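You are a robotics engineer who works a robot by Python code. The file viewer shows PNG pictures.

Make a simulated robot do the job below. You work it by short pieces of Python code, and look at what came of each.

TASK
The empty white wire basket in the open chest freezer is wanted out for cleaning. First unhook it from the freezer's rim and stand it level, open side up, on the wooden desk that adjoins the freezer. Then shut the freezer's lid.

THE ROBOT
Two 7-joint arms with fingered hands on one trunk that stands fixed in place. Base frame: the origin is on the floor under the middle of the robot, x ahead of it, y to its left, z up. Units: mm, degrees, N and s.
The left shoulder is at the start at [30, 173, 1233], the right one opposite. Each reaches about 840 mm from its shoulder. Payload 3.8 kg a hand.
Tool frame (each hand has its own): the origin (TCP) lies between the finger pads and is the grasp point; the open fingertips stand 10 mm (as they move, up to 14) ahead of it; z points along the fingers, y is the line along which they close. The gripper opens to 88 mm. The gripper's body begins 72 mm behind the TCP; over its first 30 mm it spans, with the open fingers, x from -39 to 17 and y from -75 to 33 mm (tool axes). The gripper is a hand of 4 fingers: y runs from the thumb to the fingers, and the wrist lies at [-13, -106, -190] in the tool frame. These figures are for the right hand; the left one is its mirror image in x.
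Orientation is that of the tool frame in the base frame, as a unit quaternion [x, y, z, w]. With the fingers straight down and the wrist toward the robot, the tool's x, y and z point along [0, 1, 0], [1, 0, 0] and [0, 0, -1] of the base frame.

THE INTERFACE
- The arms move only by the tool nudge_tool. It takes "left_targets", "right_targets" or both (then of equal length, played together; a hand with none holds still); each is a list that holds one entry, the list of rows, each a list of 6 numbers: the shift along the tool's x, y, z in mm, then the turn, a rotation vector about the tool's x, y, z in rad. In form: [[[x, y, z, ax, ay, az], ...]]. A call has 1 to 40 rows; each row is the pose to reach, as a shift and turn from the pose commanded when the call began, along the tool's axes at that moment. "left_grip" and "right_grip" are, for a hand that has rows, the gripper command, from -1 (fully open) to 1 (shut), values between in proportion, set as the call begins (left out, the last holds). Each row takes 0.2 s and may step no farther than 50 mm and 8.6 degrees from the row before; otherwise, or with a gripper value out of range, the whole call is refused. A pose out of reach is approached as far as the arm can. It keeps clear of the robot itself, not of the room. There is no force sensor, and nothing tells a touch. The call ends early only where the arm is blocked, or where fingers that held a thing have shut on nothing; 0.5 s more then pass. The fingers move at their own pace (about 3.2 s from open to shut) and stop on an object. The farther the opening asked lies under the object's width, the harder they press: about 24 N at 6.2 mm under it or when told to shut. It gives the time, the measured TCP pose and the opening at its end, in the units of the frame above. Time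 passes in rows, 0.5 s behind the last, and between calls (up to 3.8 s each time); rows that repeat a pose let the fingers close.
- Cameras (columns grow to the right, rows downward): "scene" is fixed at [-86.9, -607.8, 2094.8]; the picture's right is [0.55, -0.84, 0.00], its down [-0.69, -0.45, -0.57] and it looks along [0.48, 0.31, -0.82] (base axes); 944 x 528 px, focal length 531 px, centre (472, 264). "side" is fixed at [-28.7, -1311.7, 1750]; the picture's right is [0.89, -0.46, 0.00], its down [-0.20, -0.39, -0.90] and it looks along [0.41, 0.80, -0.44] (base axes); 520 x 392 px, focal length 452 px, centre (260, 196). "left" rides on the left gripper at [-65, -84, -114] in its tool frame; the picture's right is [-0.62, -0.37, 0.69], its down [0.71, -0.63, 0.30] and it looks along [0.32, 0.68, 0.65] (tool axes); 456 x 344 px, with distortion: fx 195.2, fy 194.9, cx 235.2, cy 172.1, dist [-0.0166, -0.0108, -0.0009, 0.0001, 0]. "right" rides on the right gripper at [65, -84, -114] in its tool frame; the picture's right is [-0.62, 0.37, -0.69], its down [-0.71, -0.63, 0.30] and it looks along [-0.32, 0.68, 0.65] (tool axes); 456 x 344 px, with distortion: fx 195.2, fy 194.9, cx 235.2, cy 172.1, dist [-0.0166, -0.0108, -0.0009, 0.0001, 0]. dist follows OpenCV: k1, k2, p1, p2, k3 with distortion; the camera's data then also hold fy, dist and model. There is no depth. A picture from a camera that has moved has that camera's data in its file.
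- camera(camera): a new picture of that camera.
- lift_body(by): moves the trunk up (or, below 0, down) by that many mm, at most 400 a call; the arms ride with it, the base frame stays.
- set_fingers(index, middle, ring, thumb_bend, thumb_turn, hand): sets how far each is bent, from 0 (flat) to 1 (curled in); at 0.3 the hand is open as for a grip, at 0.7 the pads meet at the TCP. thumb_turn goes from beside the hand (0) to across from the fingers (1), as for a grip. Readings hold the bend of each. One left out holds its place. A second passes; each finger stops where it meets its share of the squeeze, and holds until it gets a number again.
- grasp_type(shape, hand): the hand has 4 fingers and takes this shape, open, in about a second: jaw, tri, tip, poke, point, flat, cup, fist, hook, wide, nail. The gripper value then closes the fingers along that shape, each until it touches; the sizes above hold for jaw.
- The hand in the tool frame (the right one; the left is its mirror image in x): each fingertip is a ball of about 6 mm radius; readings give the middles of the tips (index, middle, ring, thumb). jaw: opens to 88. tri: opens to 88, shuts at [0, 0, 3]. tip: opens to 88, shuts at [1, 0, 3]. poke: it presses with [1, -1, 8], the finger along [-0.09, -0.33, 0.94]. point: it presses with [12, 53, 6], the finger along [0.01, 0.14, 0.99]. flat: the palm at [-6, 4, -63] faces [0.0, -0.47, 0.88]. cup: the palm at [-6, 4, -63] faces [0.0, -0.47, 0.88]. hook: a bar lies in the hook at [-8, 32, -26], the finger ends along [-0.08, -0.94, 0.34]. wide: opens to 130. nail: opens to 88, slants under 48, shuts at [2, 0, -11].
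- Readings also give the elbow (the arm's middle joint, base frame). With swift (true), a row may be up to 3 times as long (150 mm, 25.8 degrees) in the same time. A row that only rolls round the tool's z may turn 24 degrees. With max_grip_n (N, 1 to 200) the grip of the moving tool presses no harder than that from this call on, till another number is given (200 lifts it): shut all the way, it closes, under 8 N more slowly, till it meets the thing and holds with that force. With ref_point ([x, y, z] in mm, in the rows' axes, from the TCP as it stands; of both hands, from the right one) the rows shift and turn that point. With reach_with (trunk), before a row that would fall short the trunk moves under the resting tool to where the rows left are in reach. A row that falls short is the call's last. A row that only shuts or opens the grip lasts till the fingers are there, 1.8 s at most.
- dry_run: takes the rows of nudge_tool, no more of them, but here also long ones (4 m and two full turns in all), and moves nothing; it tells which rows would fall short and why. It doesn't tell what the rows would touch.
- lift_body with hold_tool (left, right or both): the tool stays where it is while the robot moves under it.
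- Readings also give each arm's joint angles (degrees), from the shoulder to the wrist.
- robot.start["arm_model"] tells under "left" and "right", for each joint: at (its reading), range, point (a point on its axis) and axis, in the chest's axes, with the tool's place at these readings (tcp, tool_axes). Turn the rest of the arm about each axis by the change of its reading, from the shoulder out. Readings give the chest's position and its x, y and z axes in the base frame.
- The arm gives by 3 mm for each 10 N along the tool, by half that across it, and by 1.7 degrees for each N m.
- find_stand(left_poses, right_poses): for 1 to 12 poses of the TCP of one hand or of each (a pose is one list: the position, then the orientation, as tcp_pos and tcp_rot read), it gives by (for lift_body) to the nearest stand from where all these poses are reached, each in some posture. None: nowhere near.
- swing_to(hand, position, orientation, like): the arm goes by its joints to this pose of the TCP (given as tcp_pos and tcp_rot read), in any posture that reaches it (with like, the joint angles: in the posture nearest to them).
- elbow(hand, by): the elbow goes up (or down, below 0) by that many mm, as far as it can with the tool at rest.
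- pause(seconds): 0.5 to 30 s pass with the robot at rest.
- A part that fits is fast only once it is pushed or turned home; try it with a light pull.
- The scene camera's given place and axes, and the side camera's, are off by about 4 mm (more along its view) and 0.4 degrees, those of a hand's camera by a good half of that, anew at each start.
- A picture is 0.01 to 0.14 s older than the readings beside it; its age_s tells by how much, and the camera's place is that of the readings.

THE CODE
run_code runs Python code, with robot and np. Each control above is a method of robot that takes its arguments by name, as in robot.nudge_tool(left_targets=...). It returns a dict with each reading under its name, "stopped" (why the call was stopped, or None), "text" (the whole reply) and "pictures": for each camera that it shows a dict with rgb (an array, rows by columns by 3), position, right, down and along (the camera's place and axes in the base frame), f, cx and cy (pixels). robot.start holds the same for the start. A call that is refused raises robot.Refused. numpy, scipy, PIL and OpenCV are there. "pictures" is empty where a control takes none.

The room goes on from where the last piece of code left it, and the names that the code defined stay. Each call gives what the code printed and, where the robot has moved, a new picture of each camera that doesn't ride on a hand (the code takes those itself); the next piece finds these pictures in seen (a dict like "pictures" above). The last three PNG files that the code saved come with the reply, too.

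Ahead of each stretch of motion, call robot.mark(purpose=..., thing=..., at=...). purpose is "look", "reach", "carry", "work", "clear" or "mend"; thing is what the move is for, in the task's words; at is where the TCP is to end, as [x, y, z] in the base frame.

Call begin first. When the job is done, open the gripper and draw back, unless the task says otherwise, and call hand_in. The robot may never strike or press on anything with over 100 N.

Request:
begin()

```text
The code runs in /workdir/runs/start0.
clock: 0.0
left_tcp_pos: [517.9, 22.0, 1502.0]
left_tcp_rot: [0.707, 0.707, 0.0, 0.001]
left_finger_gap: 87.6
left_shape: jaw
left_bend: [0.3, 0.3, 0.3, 0.3, 0.97]
left_fingertips: [[-5.0, 48.9, 1.8], [9.1, 49.9, 3.3], [23.0, 50.1, -0.4], [-0.3, -50.9, 1.7]]
left_joint angles: [-38.7, 33.9, -4.5, 36.3, -32.3, 87.0, 23.7]
left_elbow: [194.9, 139.1, 1509.6]
right_tcp_pos: [394.0, -371.0, 1557.0]
right_tcp_rot: [0.708, 0.707, 0.0, 0.0]
right_finger_gap: 87.7
right_shape: jaw
right_bend: [0.3, 0.3, 0.3, 0.3, 0.97]
right_fingertips: [[5.4, 48.7, 2.5], [-8.6, 49.6, 3.1], [-22.9, 49.9, 0.4], [0.0, -49.8, 1.0]]
right_joint angles: [13.8, 7.9, 13.1, 36.0, -16.9, 96.8, -16.3]
right_elbow: [109.0, -290.3, 1525.6]
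trunk travel left (down, up): [-240.0, 350.0]
chest position: [0.8, -0.4, 1233.6]
chest axes: [[1.0, 0.0, -0.0002], [0.0, 1.0, 0.0001], [0.0002, -0.0001, 1.0]]
at 0 s; pictures: scene, side
```

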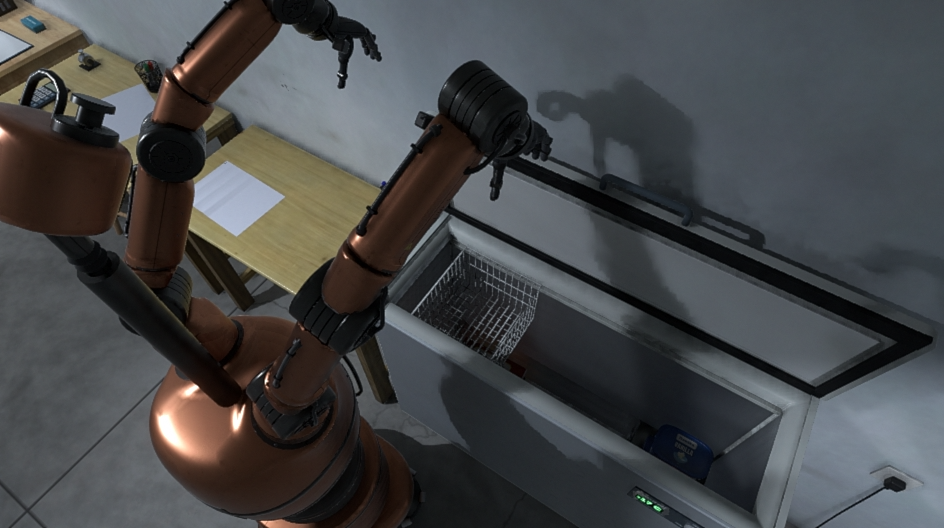

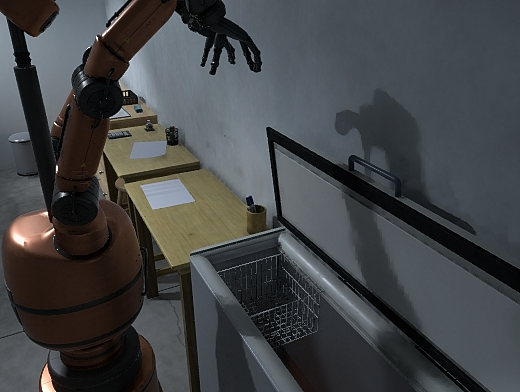

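```python
from PIL import Image
import cv2, json
print(robot.start.keys())
print(robot.start["arm_model"])
P=robot.start["pictures"]
for k,v in P.items(): print(k,{a:b for a,b in v.items() if a!='rgb'})
def save(rgb,name,box=None,s=3,gamma=1.0):
    a=np.asarray(rgb)
    if box: a=a[box[1]:box[3],box[0]:box[2]]
    a=(255*(a/255.)**gamma).astype(np.uint8)
    a=cv2.resize(a,None,fx=s,fy=s,interpolation=cv2.INTER_CUBIC)
    Image.fromarray(a).save(name)
save(P['scene']['rgb'],'a.png',(360,180,600,400),5,0.7)
save(P['side']['rgb'],'b.png',(170,190,370,392),5,0.7)
L=robot.camera(camera='left')['pictures']['left'];R=robot.camera(camera='right')['pictures']['right']
save(np.hstack([L['rgb'],R['rgb']]),'c.png',None,2,0.7)
print({a:b for a,b in L.items() if a!='rgb'})
print({a:b for a,b in R.items() if a!='rgb'})
```

```text
dict_keys(['stopped', 'text', 'clock', 'left_tcp_pos', 'left_tcp_rot', 'left_finger_gap', 'left_shape', 'left_bend', 'left_fingertips', 'left_joint angles', 'left_elbow', 'right_tcp_pos', 'right_tcp_rot', 'right_finger_gap', 'right_shape', 'right_bend', 'right_fingertips', 'right_joint angles', 'right_elbow', 'trunk travel left (down, up)', 'chest position', 'chest axes', 'pictures', 'arm_model'])
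{'left': {'at': [-38.69, 33.86, -4.49, 36.29, -32.34, 86.99, 23.66], 'range': [[-129.0, 129.0], [-84.0, 118.0], [-147.0, 147.0], [2.0, 147.0], [-164.0, 164.0], [-115.0, 115.0], [-172.0, 172.0]], 'point': [[29.7, 119.3, -148.3], [29.7, 173.6, 0.3], [71.8, 169.5, 87.3], [194.5, 137.9, 277.3], [256.3, 116.6, 355.1], [410.5, 35.5, 458.1], [452.6, 35.4, 402.2]], 'axis': [[-0.0002, 0.343, 0.9394], [0.6251, 0.7332, -0.2676], [-0.4347, 0.0424, -0.8996], [0.5725, 0.7841, -0.2397], [-0.7619, 0.4006, -0.509], [0.3216, 0.916, 0.2397], [-0.6015, 0.0021, 0.7989]], 'slides': [False, False, False, False, False, False, False], 'tcp': [516.3, 22.5, 268.3], 'tool_axes': [[0.001, 1.0, -0.0019], [1.0, -0.001, -0.0004], [-0.0004, -0.0019, -1.0]]}, 'right': {'at': [13.75, 7.9, 13.08, 35.96, -16.9, 96.79, -16.25], 'range': [[-129.0, 129.0], [-84.0, 118.0], [-147.0, 147.0], [2.0, 147.0], [-164.0, 164.0], [-115.0, 115.0], [-172.0, 172.0]], 'point': [[29.7, -119.1, -148.3], [29.7, -173.3, 0.3], [42.6, -209.1, 89.2], [107.9, -291.4, 292.1], [147.9, -326.6, 378.6], [287.5, -382.9, 513.9], [329.6, -382.9, 458.0]], 'axis': [[0.0002, 0.3428, -0.9394], [0.2376, 0.9125, 0.333], [0.1333, -0.3703, 0.9193], [0.0137, 0.9282, 0.3718], [0.6899, -0.278, 0.6684], [0.2236, 0.96, 0.1685], [0.6021, -0.0001, -0.7984]], 'slides': [False, False, False, False, False, False, False], 'tcp': [393.5, -370.3, 324.1], 'tool_axes': [[0.0001, 1.0, 0.0], [1.0, -0.0001, 0.0003], [0.0003, 0.0, -1.0]]}}
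scene {'position': array([ -86.9, -607.8, 2094.8]), 'right': array([ 0.5455, -0.8381,  0.    ]), 'down': array([-0.6873, -0.4473, -0.5723]), 'along': array([ 0.4797,  0.3122, -0.82  ]), 'f': 531.0, 'cx': 472.0, 'cy': 264.0, 'age_s': 0.031}
right {'position': array([ 310.8, -306. , 1670.6]), 'right': array([ 0.3677, -0.6199,  0.6932]), 'down': array([-0.6302, -0.7143, -0.3046]), 'along': array([ 0.6839, -0.3248, -0.6532]), 'f': 195.2, 'cx': 235.2, 'cy': 172.1, 'fy': 194.9, 'dist': array([-0.0166, -0.0108, -0.0009,  0.0001,  0.    ]), 'model': 'radial', 'age_s': 0.038}
left {'position': array([ 432.9,  -42.9, 1615.3]), 'right': array([-0.3691, -0.6211, -0.6914]), 'down': array([-0.63  ,  0.7142, -0.3052]), 'along': array([ 0.6833,  0.3229, -0.6548]), 'f': 195.2, 'cx': 235.2, 'cy': 172.1, 'fy': 194.9, 'dist': array([-0.0166, -0.0108, -0.0009,  0.0001,  0.    ]), 'model': 'radial', 'age_s': 0.027}
side {'position': array([  -28.7, -1311.7,  1750. ]), 'right': array([ 0.889, -0.458,  0.   ]), 'down': array([-0.2028, -0.3936, -0.8967]), 'along': array([ 0.4107,  0.7971, -0.4427]), 'f': 451.9, 'cx': 260.0, 'cy': 196.0, 'age_s': 0.042}
{'position': array([ 432.9,  -42.9, 1615.3]), 'right': array([-0.3691, -0.6211, -0.6914]), 'down': array([-0.63  ,  0.7142, -0.3052]), 'along': array([ 0.6833,  0.3229, -0.6548]), 'f': 195.2, 'cx': 235.2, 'cy': 172.1, 'fy': 194.9, 'dist': array([-0.0166, -0.0108, -0.0009,  0.0001,  0.    ]), 'model': 'radial', 'age_s': 0.027}
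{'position': array([ 310.8, -306. , 1670.6]), 'right': array([ 0.3677, -0.6199,  0.6932]), 'down': array([-0.6302, -0.7143, -0.3046]), 'along': array([ 0.6839, -0.3248, -0.6532]), 'f': 195.2, 'cx': 235.2, 'cy': 172.1, 'fy': 194.9, 'dist': array([-0.0166, -0.0108, -0.0009,  0.0001,  0.    ]), 'model': 'radial', 'age_s': 0.038}
at 0 s; pictures: a.png, b.png, c.png
```

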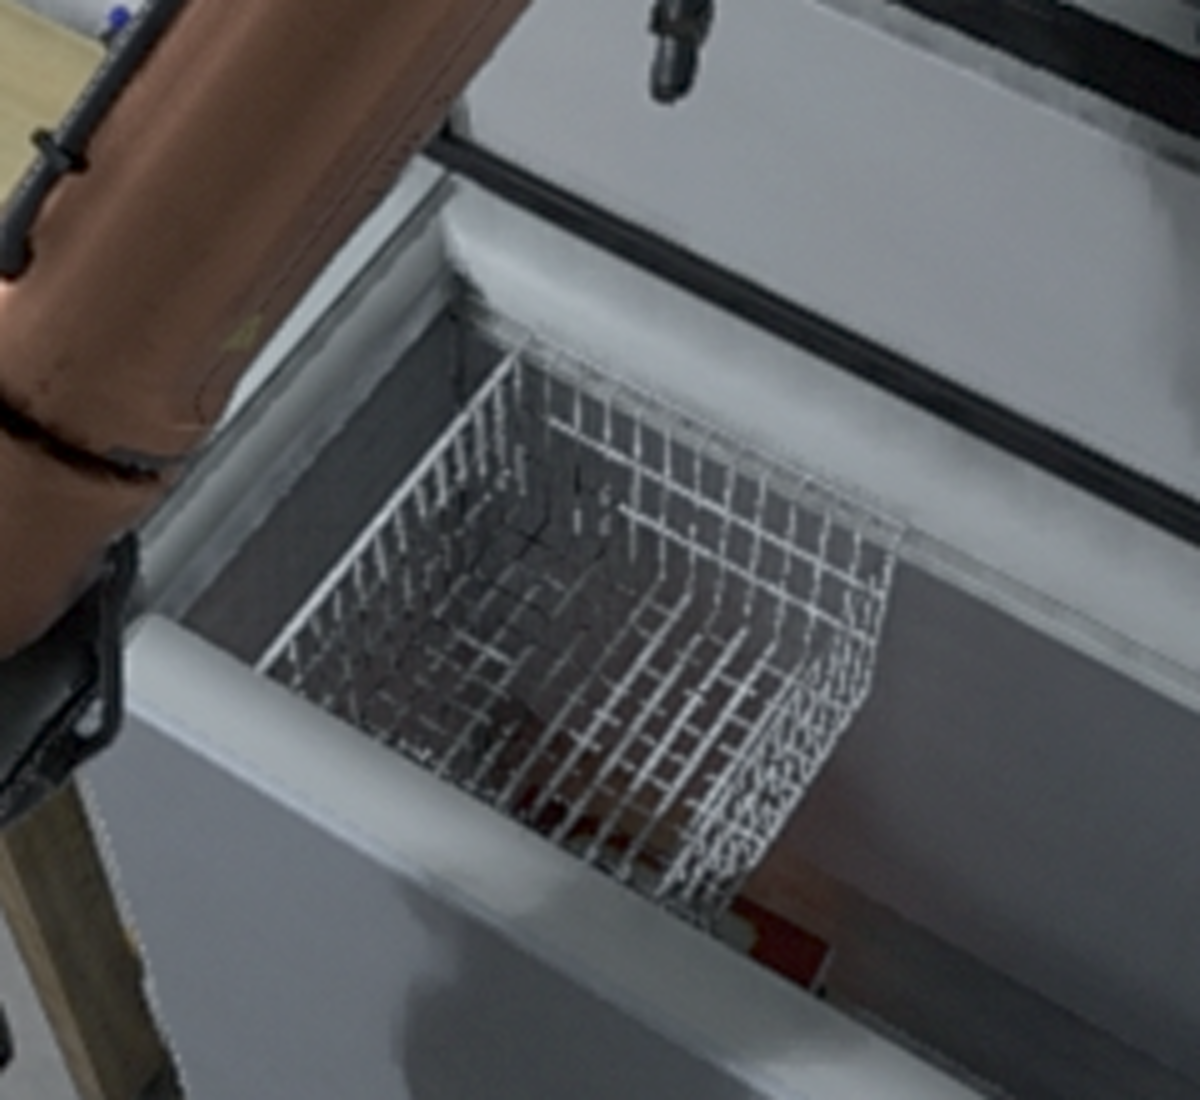

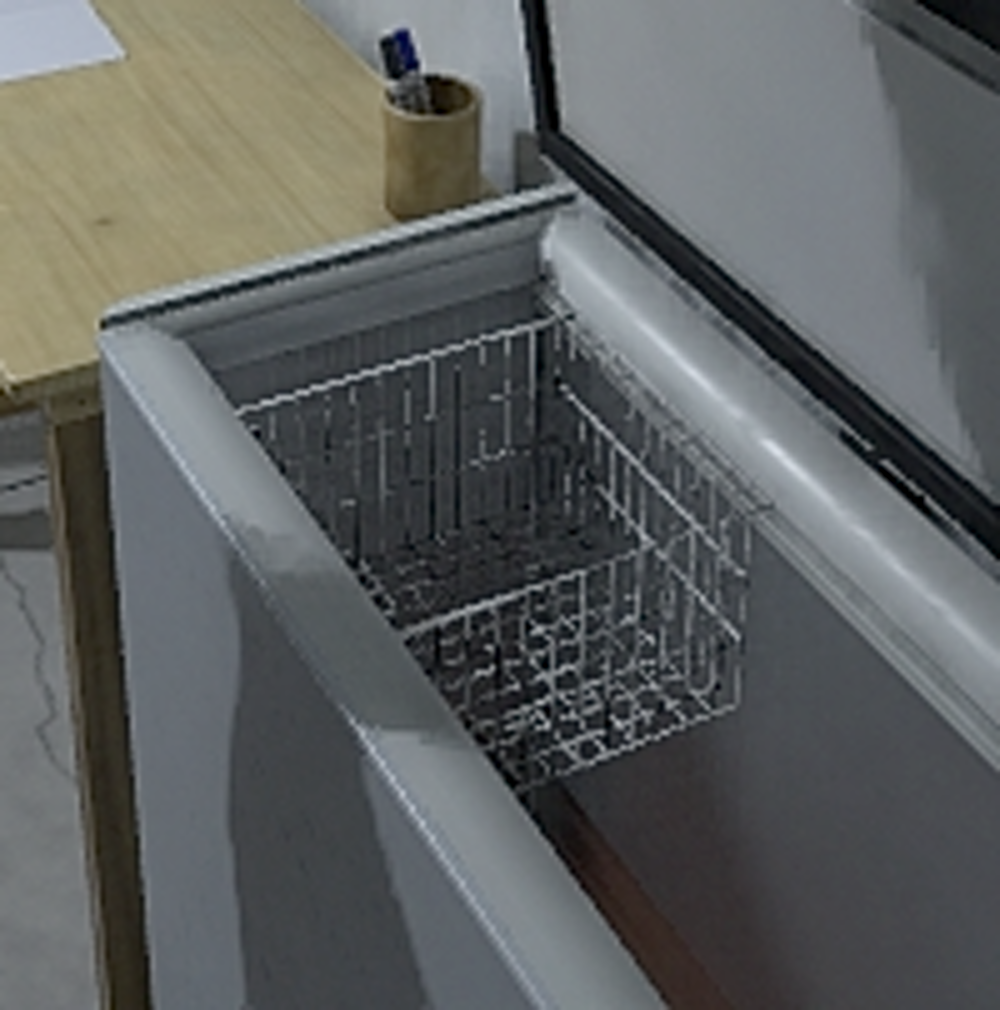

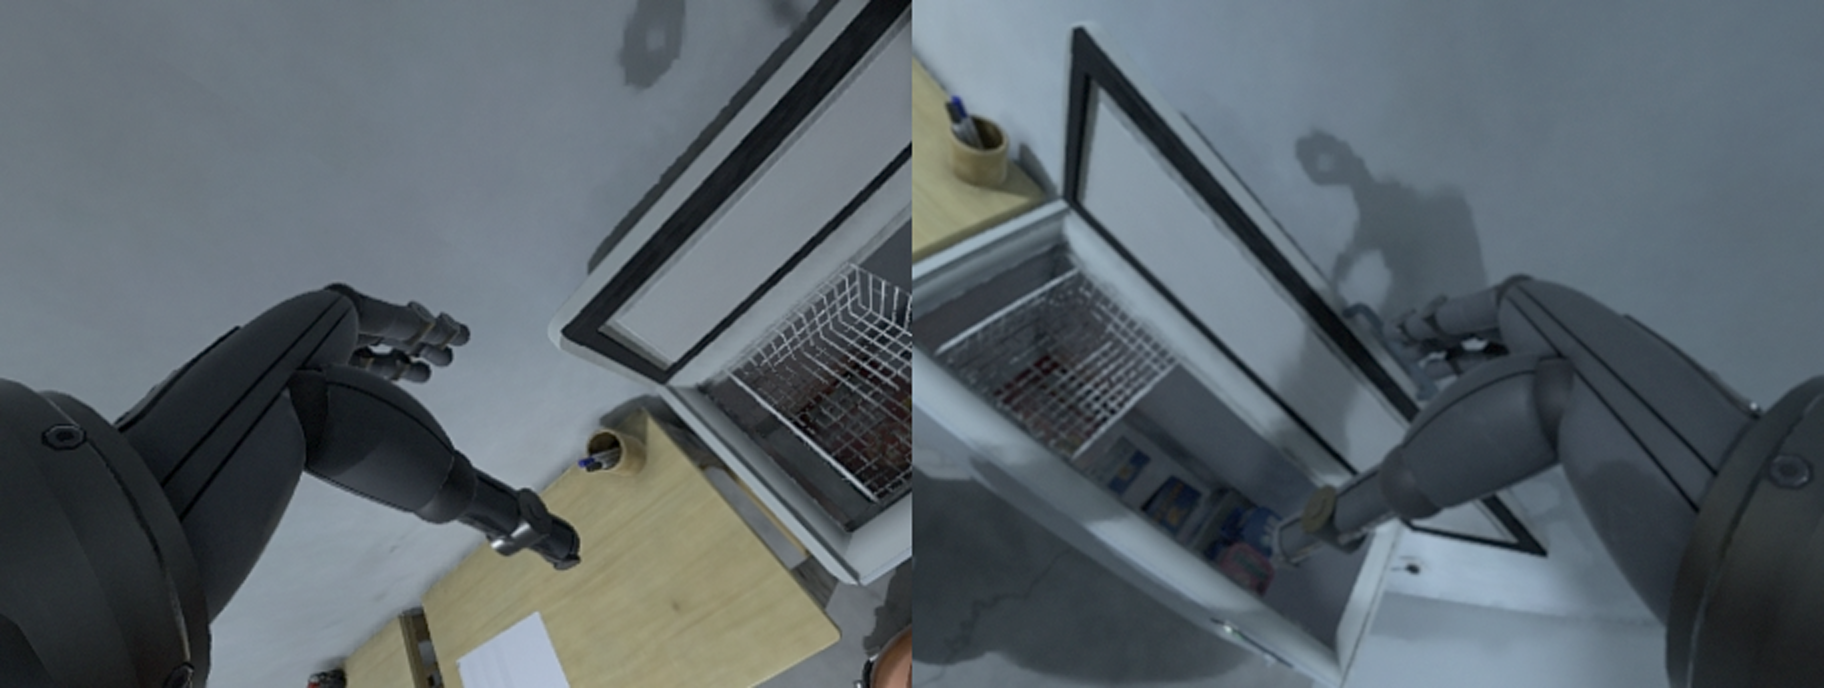

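```python
from scipy.spatial.transform import Rotation as Rot
from scipy.optimize import least_squares
C0={'scene':P['scene'],'side':P['side'],'left':L,'right':R}
def Kd(c):
    K=np.array([[c['f'],0,c['cx']],[0,c.get('fy',c['f']),c['cy']],[0,0,1.]])
    return K,np.array(c.get('dist',np.zeros(5)),float)
def Rm(c): return np.array([c['right'],c['down'],c['along']],float)
def proj(c,X):
    X=np.atleast_2d(np.array(X,float));K,d=Kd(c)
    Y=(X-c['position'])@Rm(c).T
    return cv2.projectPoints(Y.reshape(-1,1,3),np.zeros(3),np.zeros(3),K,d)[0].reshape(-1,2)
def ray(c,uv):
    K,d=Kd(c)
    p=cv2.undistortPoints(np.array(uv,float).reshape(1,1,2),K,d).ravel()
    v=np.array([p[0],p[1],1.])@Rm(c);return v/np.linalg.norm(v)
def onz(c,uv,z,ax=2):
    r=ray(c,uv);return c['position']+r*(z-c['position'][ax])/r[ax]
def tri(obs):
    A=np.zeros((3,3));b=np.zeros(3)
    for c,uv in obs:
        r=ray(c,uv);M=np.eye(3)-np.outer(r,r);A+=M;b+=M@c['position']
    X=np.linalg.solve(A,b)
    return X.round(1),[ (proj(c,X)[0]-uv).round(1).tolist() for c,uv in obs]
def crop(c,box,s,gamma=0.7,lines=(),pts=(),step=20):
    a=np.asarray(c['rgb'])[box[1]:box[3],box[0]:box[2]]
    a=(255*(a/255.)**gamma).astype(np.uint8)
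    a=np.ascontiguousarray(cv2.resize(a,None,fx=s,fy=s,interpolation=cv2.INTER_CUBIC))
    f=lambda uv:(int(round((uv[0]-box[0]+.5)*s)),int(round((uv[1]-box[1]+.5)*s)))
    for u in range((box[0]//step+1)*step,box[2],step):
        x=f((u,0))[0];cv2.line(a,(x,0),(x,8),(255,255,0),1);cv2.putText(a,str(u),(x-12,22),0,0.4,(255,255,0),1)
        for v in range((box[1]//step+1)*step,box[3],step):
            cv2.circle(a,f((u,v)),1,(255,255,0),-1)
    for v in range((box[1]//step+1)*step,box[3],step):
        y=f((0,v))[1];cv2.line(a,(0,y),(8,y),(255,255,0),1);cv2.putText(a,str(v),(10,y+4),0,0.4,(255,255,0),1)
    for ln in lines:
        ln=np.array(ln,float)
        for p,q in zip(ln[:-1],ln[1:]):
            X=np.linspace(p,q,15)
            X=X[(X-c['position'])@c['along']>0.45*np.linalg.norm(X-c['position'],axis=1)]
            if len(X)<2: continue
            uv=proj(c,X)
            for i in range(len(uv)-1): cv2.line(a,f(uv[i]),f(uv[i+1]),(255,0,0),1,cv2.LINE_AA)
    for p in pts: cv2.circle(a,f(proj(c,p)[0]),4,(0,255,0),1)
    return a
def sv(a,n): Image.fromarray(a).save(n)
sv(crop(L,(260,100,456,344),5),'a.png')
sv(crop(R,(0,0,240,260),5),'b.png')
sv(crop(P['scene'],(370,200,570,390),6),'c.png')
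```

```text
at 0 s; pictures: a.png, b.png, c.png
```

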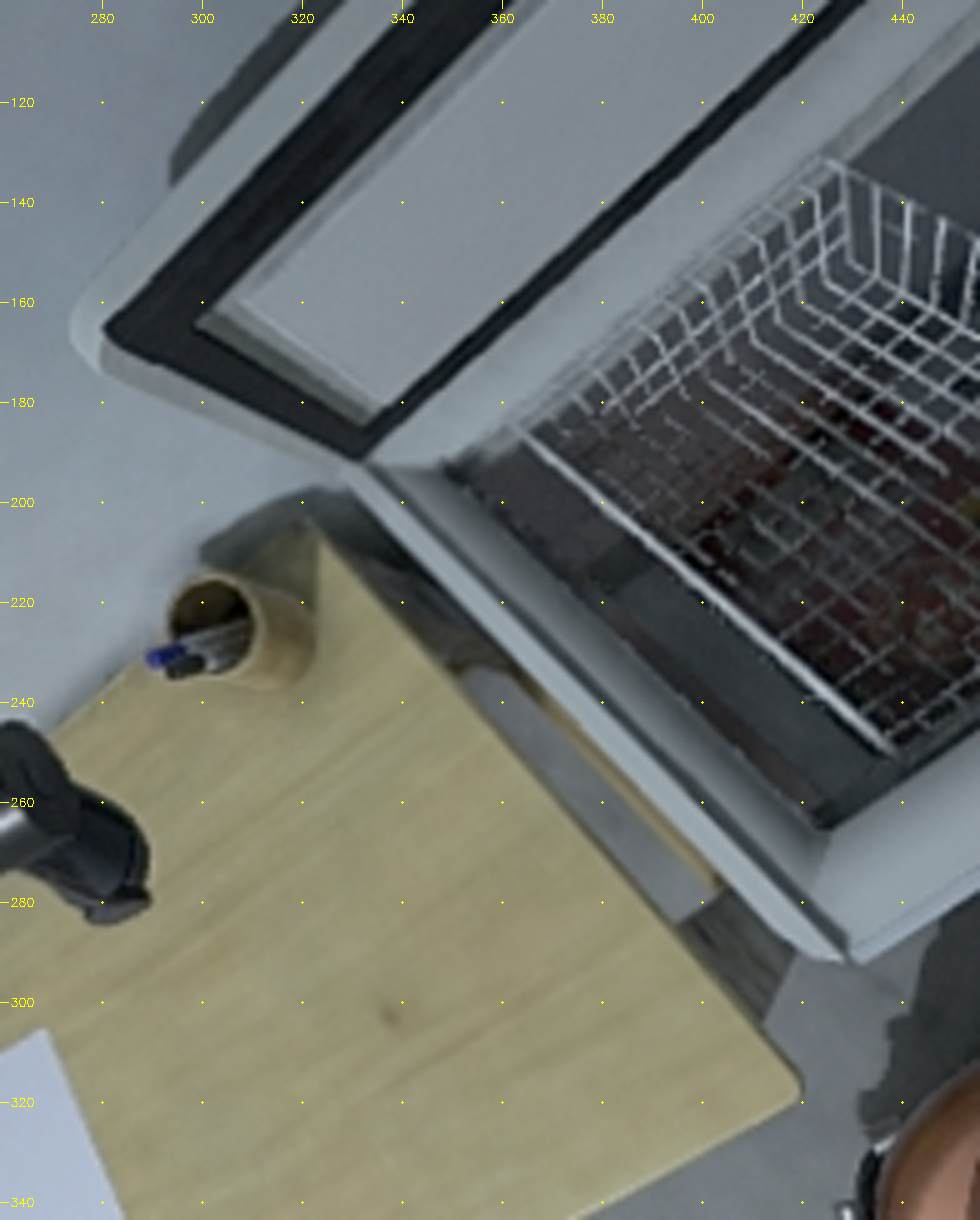

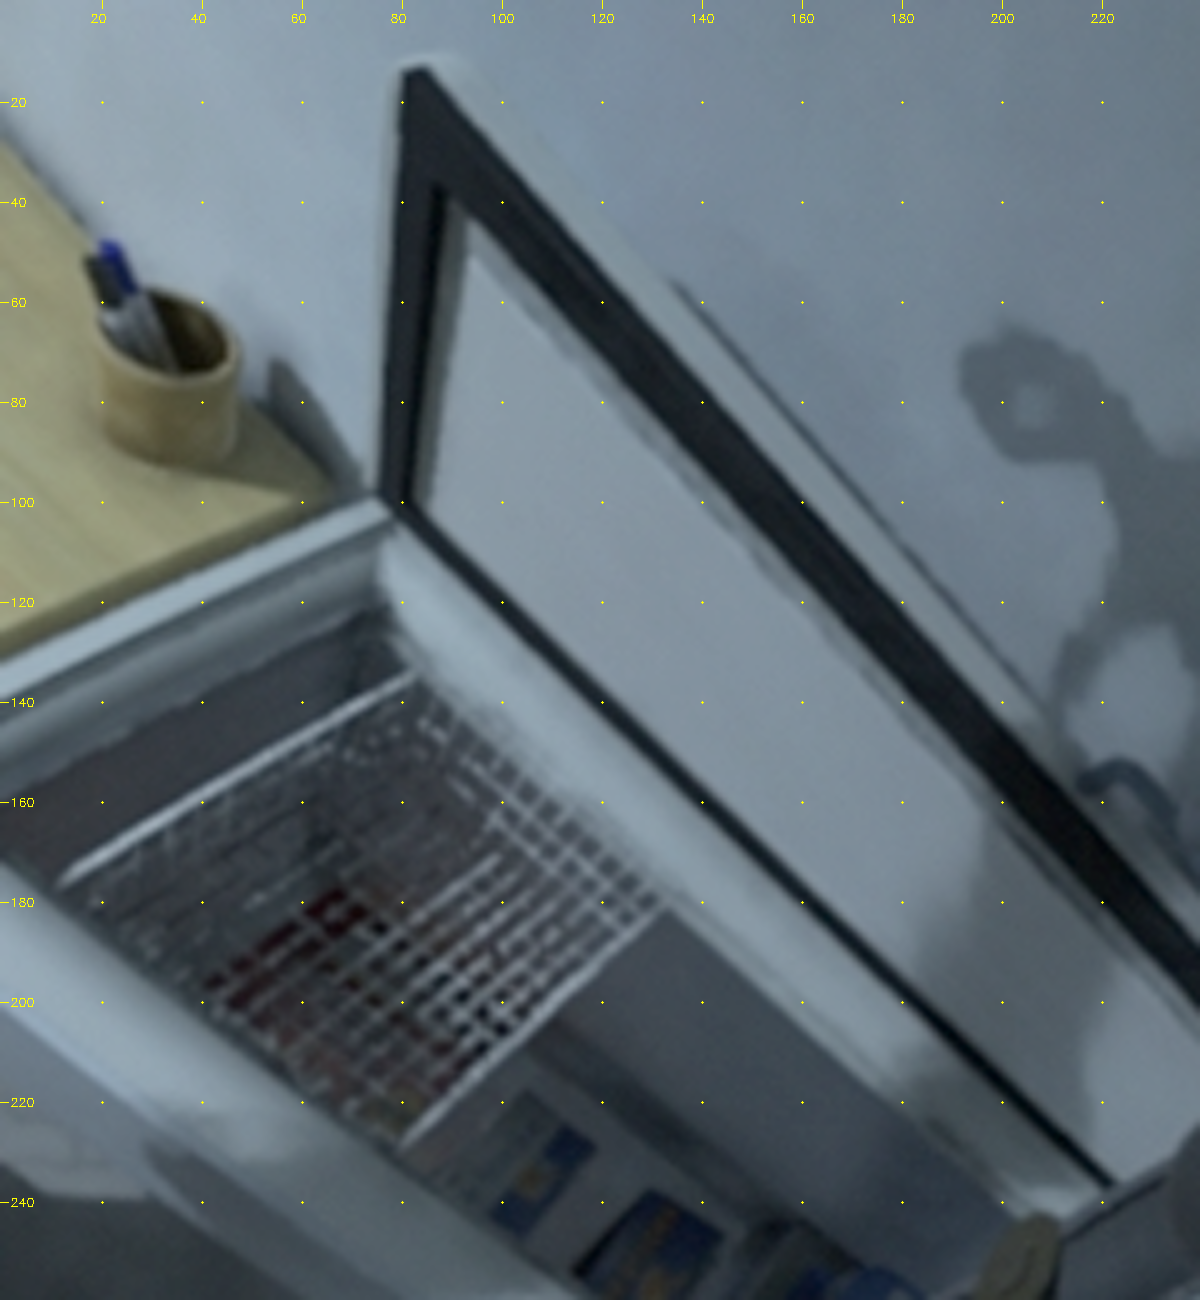

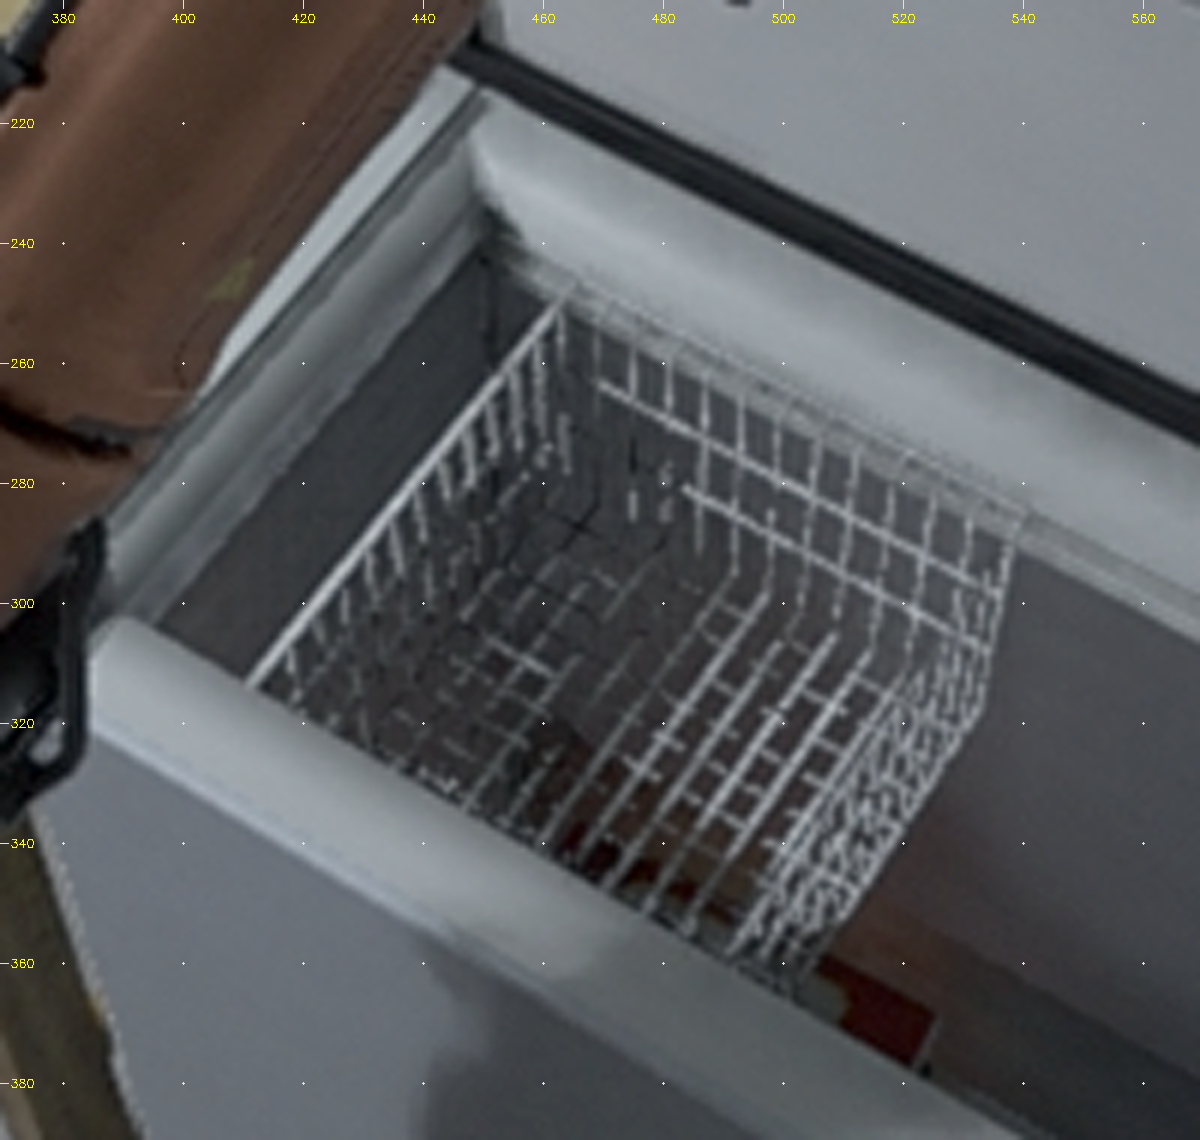

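```python
S=P['scene'];D=P['side']
sv(crop(D,(180,210,340,370),7),'a.png')
sv(crop(D,(250,100,520,330),4),'b.png')
sv(crop(S,(480,120,944,528),3),'c.png')
print('bk far-left top',tri([(S,(463,250.3)),(L,(365,186.5)),(R,(80,136)),(D,(281.5,253.5))]))
print('bk far-right top',tri([(S,(537.5,289.5)),(L,(427.8,133.3)),(R,(131,182.3)),(D,(319.5,292.5))]))
print('bk far-right bot',tri([(S,(532.7,318)),(L,(429,151)),(D,(317,331))]))
print('lid top-left',tri([(L,(280.5,165)),(R,(81,13.5)),(D,(267,127.5))]))
print('lid bot-left',tri([(L,(332,191.5)),(R,(76,99)),(D,(278,219))]))
print('pen top',tri([(L,(290,231)),(R,(21,49)),(D,(250,196.5)),(S,(384,182))]))
print('frz front-left',tri([(L,(430,290)),(D,(190,255))]))
print('desk front right',tri([(L,(420,318)),(D,(172,267))]))
print('paper corner',tri([(L,(269,305.5)),(D,(195,200.5)),(S,(284,197))]))
```

```text
bk far-left top (array([701.6, -68.9, 796.8]), [[1.9, 0.5], [1.4, 2.3], [1.5, -1.7], [-0.4, -0.1]])
bk far-right top (array([ 700.2, -327.5,  796.3]), [[2.0, 1.1], [1.9, 1.9], [0.9, -1.9], [-0.3, -0.5]])
bk far-right bot (array([ 705. , -327.8,  628.8]), [[2.1, -0.1], [0.5, 2.0], [0.6, -0.9]])
lid top-left (array([ 691.2,   23.1, 1270.5]), [[1.7, 2.3], [0.4, -0.4], [1.2, -0.9]])
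lid bot-left (array([737.4,  16.9, 895.9]), [[-0.1, 0.1], [-0.8, 0.4], [0.7, -0.4]])
pen top (array([724.1, 237.2, 899. ]), [[0.0, 1.3], [-0.6, -0.5], [0.6, -0.3], [1.6, 0.4]])
frz front-left (array([376.9,  20.7, 835.7]), [[0.7, 1.3], [0.9, -0.0]])
desk front right (array([327.3, 104.1, 746.7]), [[0.4, 1.1], [0.7, 0.0]])
paper corner (array([588.4, 582.2, 752.6]), [[-0.5, 1.3], [-0.3, 0.4], [2.0, -0.5]])
at 0 s; pictures: a.png, b.png, c.png
```

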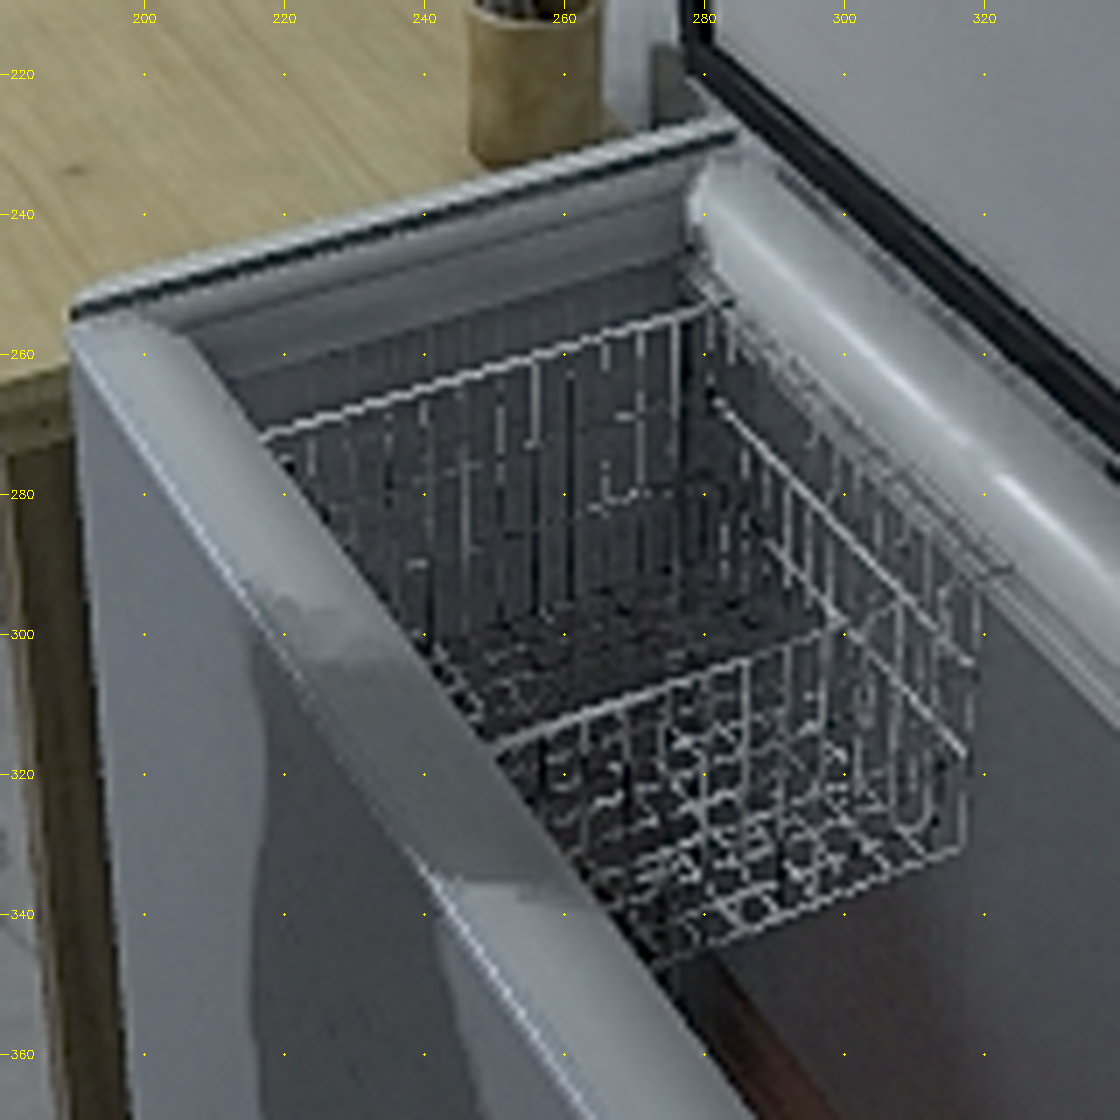

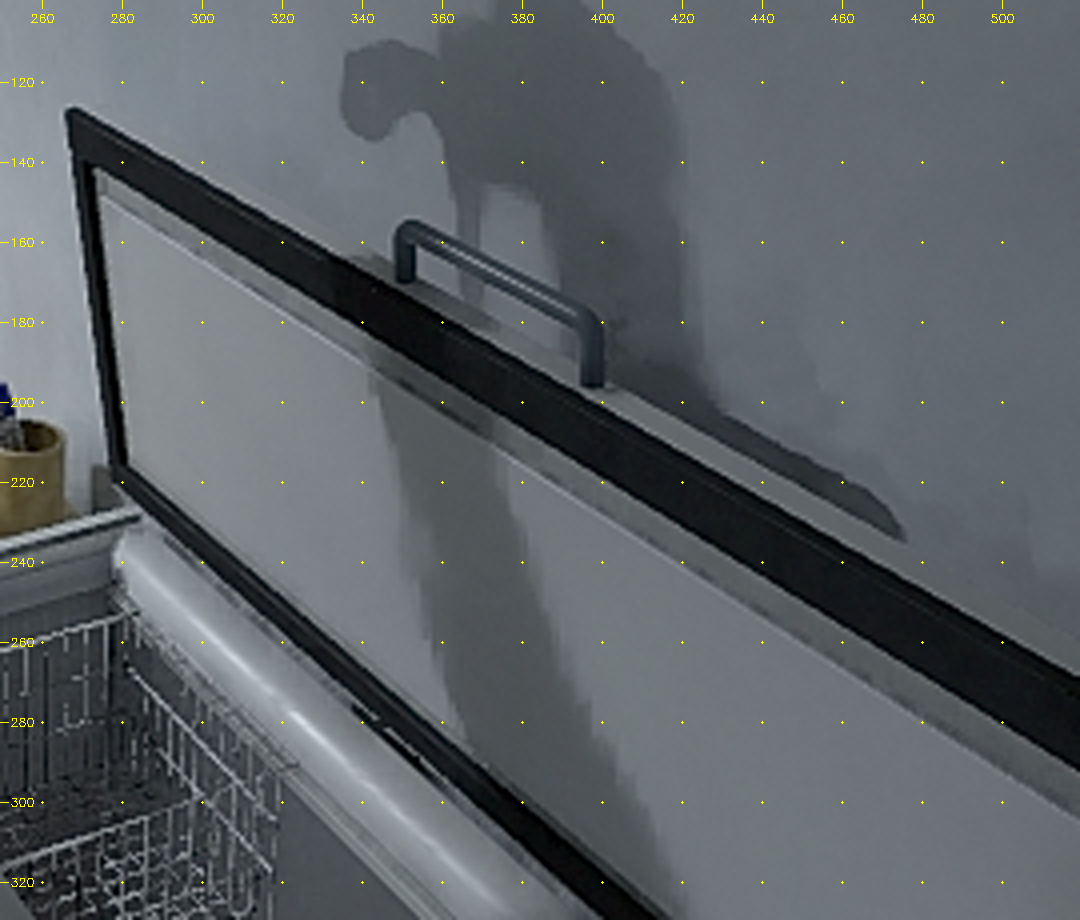

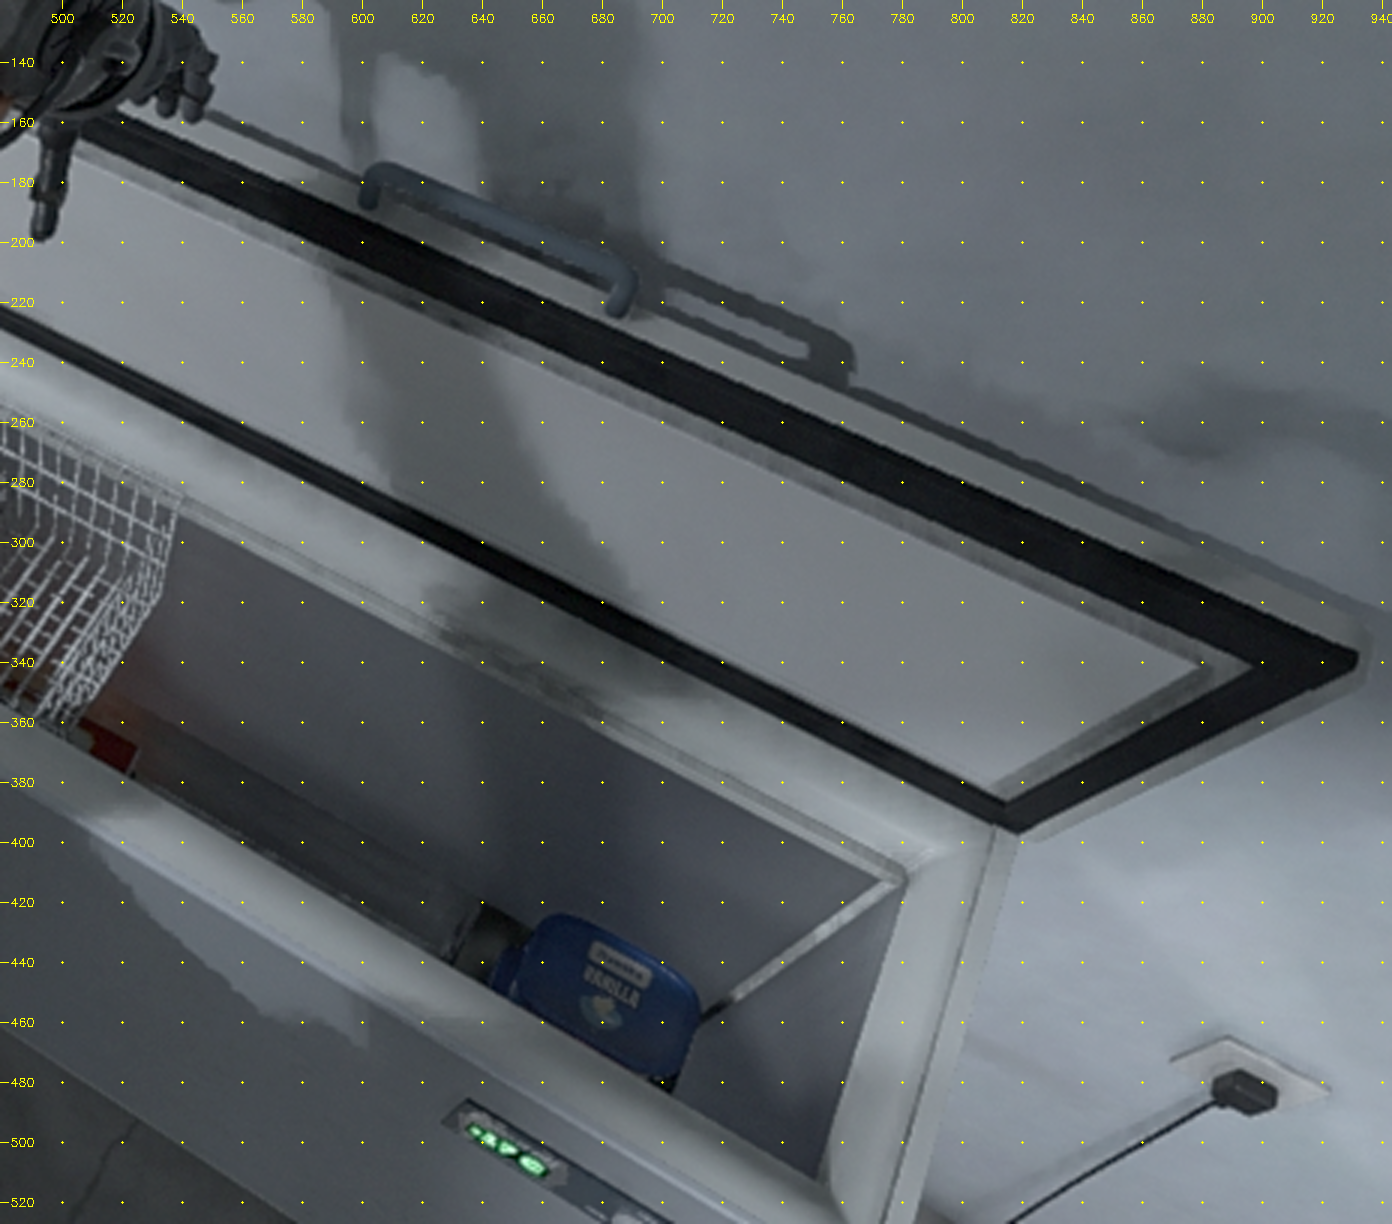

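```python
print('handle L base',tri([(S,(602,186.5)),(D,(351,169)),(R,(216.5,156.5))]))
print('handle R base',tri([(S,(685,222)),(D,(397.5,195))]))
print('handle L top',tri([(S,(604,174.5)),(D,(350,155))]))
print('handle R top',tri([(S,(691,211)),(D,(397.5,178))]))
print('near-left basket', onz(L,(438,249.5),797))
for c,uv in [(S,(411,313)),(R,(12,176)),(D,(217,272)),(R,(80,228)),(D,(250,316.5)),(L,(455,146.5))]: print('rim wire',onz(c,uv,797).round())
print('hook ends',tri([(S,(466,247)),(D,(284.5,252.5)),(R,(84,134)),(L,(361,183.5))]))
print('hook ends',tri([(S,(540.5,284.5)),(D,(324,290.5)),(L,(423.5,130.5))]))
for c,uv in [(L,(424,265)),(L,(455,245)),(L,(349,192))]: print('inner ledge',onz(c,uv,793).round())
for c,uv in [(S,(390,302.5)),(S,(540,388)),(S,(755,513)),(S,(809,395)),(S,(449,214)),(D,(284,229)),(D,(205,258)),(D,(287,369)),(L,(430,290)),(L,(333,193))]: print('top rim',onz(c,uv,840).round())
print('rim back left',tri([(S,(449,214)),(D,(284,229)),(L,(333,193)),(R,(79,103))]))
print('lid top right',onz(S,(932,339),1270).round(), onz(S,(819,397),896).round())
for c,uv in [(L,(420,318)),(L,(320,204)),(S,(253,125)),(D,(125,184)),(D,(205,167)),(S,(284,197)),(S,(227,161)),(S,(237,236)),(D,(140,185)),(D,(153,209)),(D,(180,179)),(L,(312,228)),(D,(256,230))]: print('desk',uv,onz(c,uv,750).round())
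sv(crop(S,(160,100,420,420),4),'a.png')
sv(crop(D,(100,140,300,300),6),'b.png')
```

```text
handle L base (array([ 706.2, -420.7, 1276.2]), [[1.9, 0.8], [-0.3, -0.7], [-0.9, -0.6]])
handle R base (array([ 713. , -595.6, 1271. ]), [[-0.2, 0.1], [0.2, -0.2]])
handle L top (array([ 704.6, -414. , 1312.3]), [[0.2, -0.2], [-0.1, 0.1]])
handle R top (array([ 702.3, -596.6, 1317.4]), [[0.4, -0.4], [-0.3, 0.2]])
near-left basket [443.9373378  -71.67413149 797.        ]
rim wire [439. -62. 797.]
rim wire [445. -70. 797.]
rim wire [440. -68. 797.]
rim wire [ 446. -327.  797.]
rim wire [ 442. -330.  797.]
rim wire [ 624. -333.  797.]
hook ends (array([717.8, -68.6, 796.5]), [[1.8, 0.2], [0.3, -0.2], [1.0, -1.7], [1.9, 2.4]])
hook ends (array([ 720.6, -326.1,  798.7]), [[2.1, 0.5], [0.1, -1.0], [-0.1, 1.7]])
inner ledge [432. -14. 793.]
inner ledge [ 430. -111.  793.]
inner ledge [735. -19. 793.]
top rim [417. -12. 840.]
top rim [ 425. -476.  840.]
top rim [  430. -1005.   840.]
top rim [  770. -1039.   840.]
top rim [766.  32. 840.]
top rim [765.  21. 840.]
top rim [413. -27. 840.]
top rim [ 418. -595.  840.]
top rim [380.  19. 840.]
top rim [754.  22. 840.]
rim back left (array([762.3,  23.6, 841.6]), [[1.6, 1.6], [-0.9, -0.6], [-1.9, -1.4], [-1.5, 0.2]])
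lid top right [  696. -1045.  1270.] [  739. -1040.   896.]
desk (420, 318) [330. 102. 750.]
desk (320, 204) [793. 103. 750.]
desk (253, 125) [785. 947. 750.]
desk (125, 184) [331. 943. 750.]
desk (205, 167) [790. 968. 750.]
desk (284, 197) [584. 589. 750.]
desk (227, 161) [598. 882. 750.]
desk (237, 236) [381. 595. 750.]
desk (140, 185) [398. 894. 750.]
desk (153, 209) [386. 597. 750.]
desk (180, 179) [609. 872. 750.]
desk (312, 228) [736. 198. 750.]
desk (256, 230) [731. 201. 750.]
at 0 s; pictures: a.png, b.png
```

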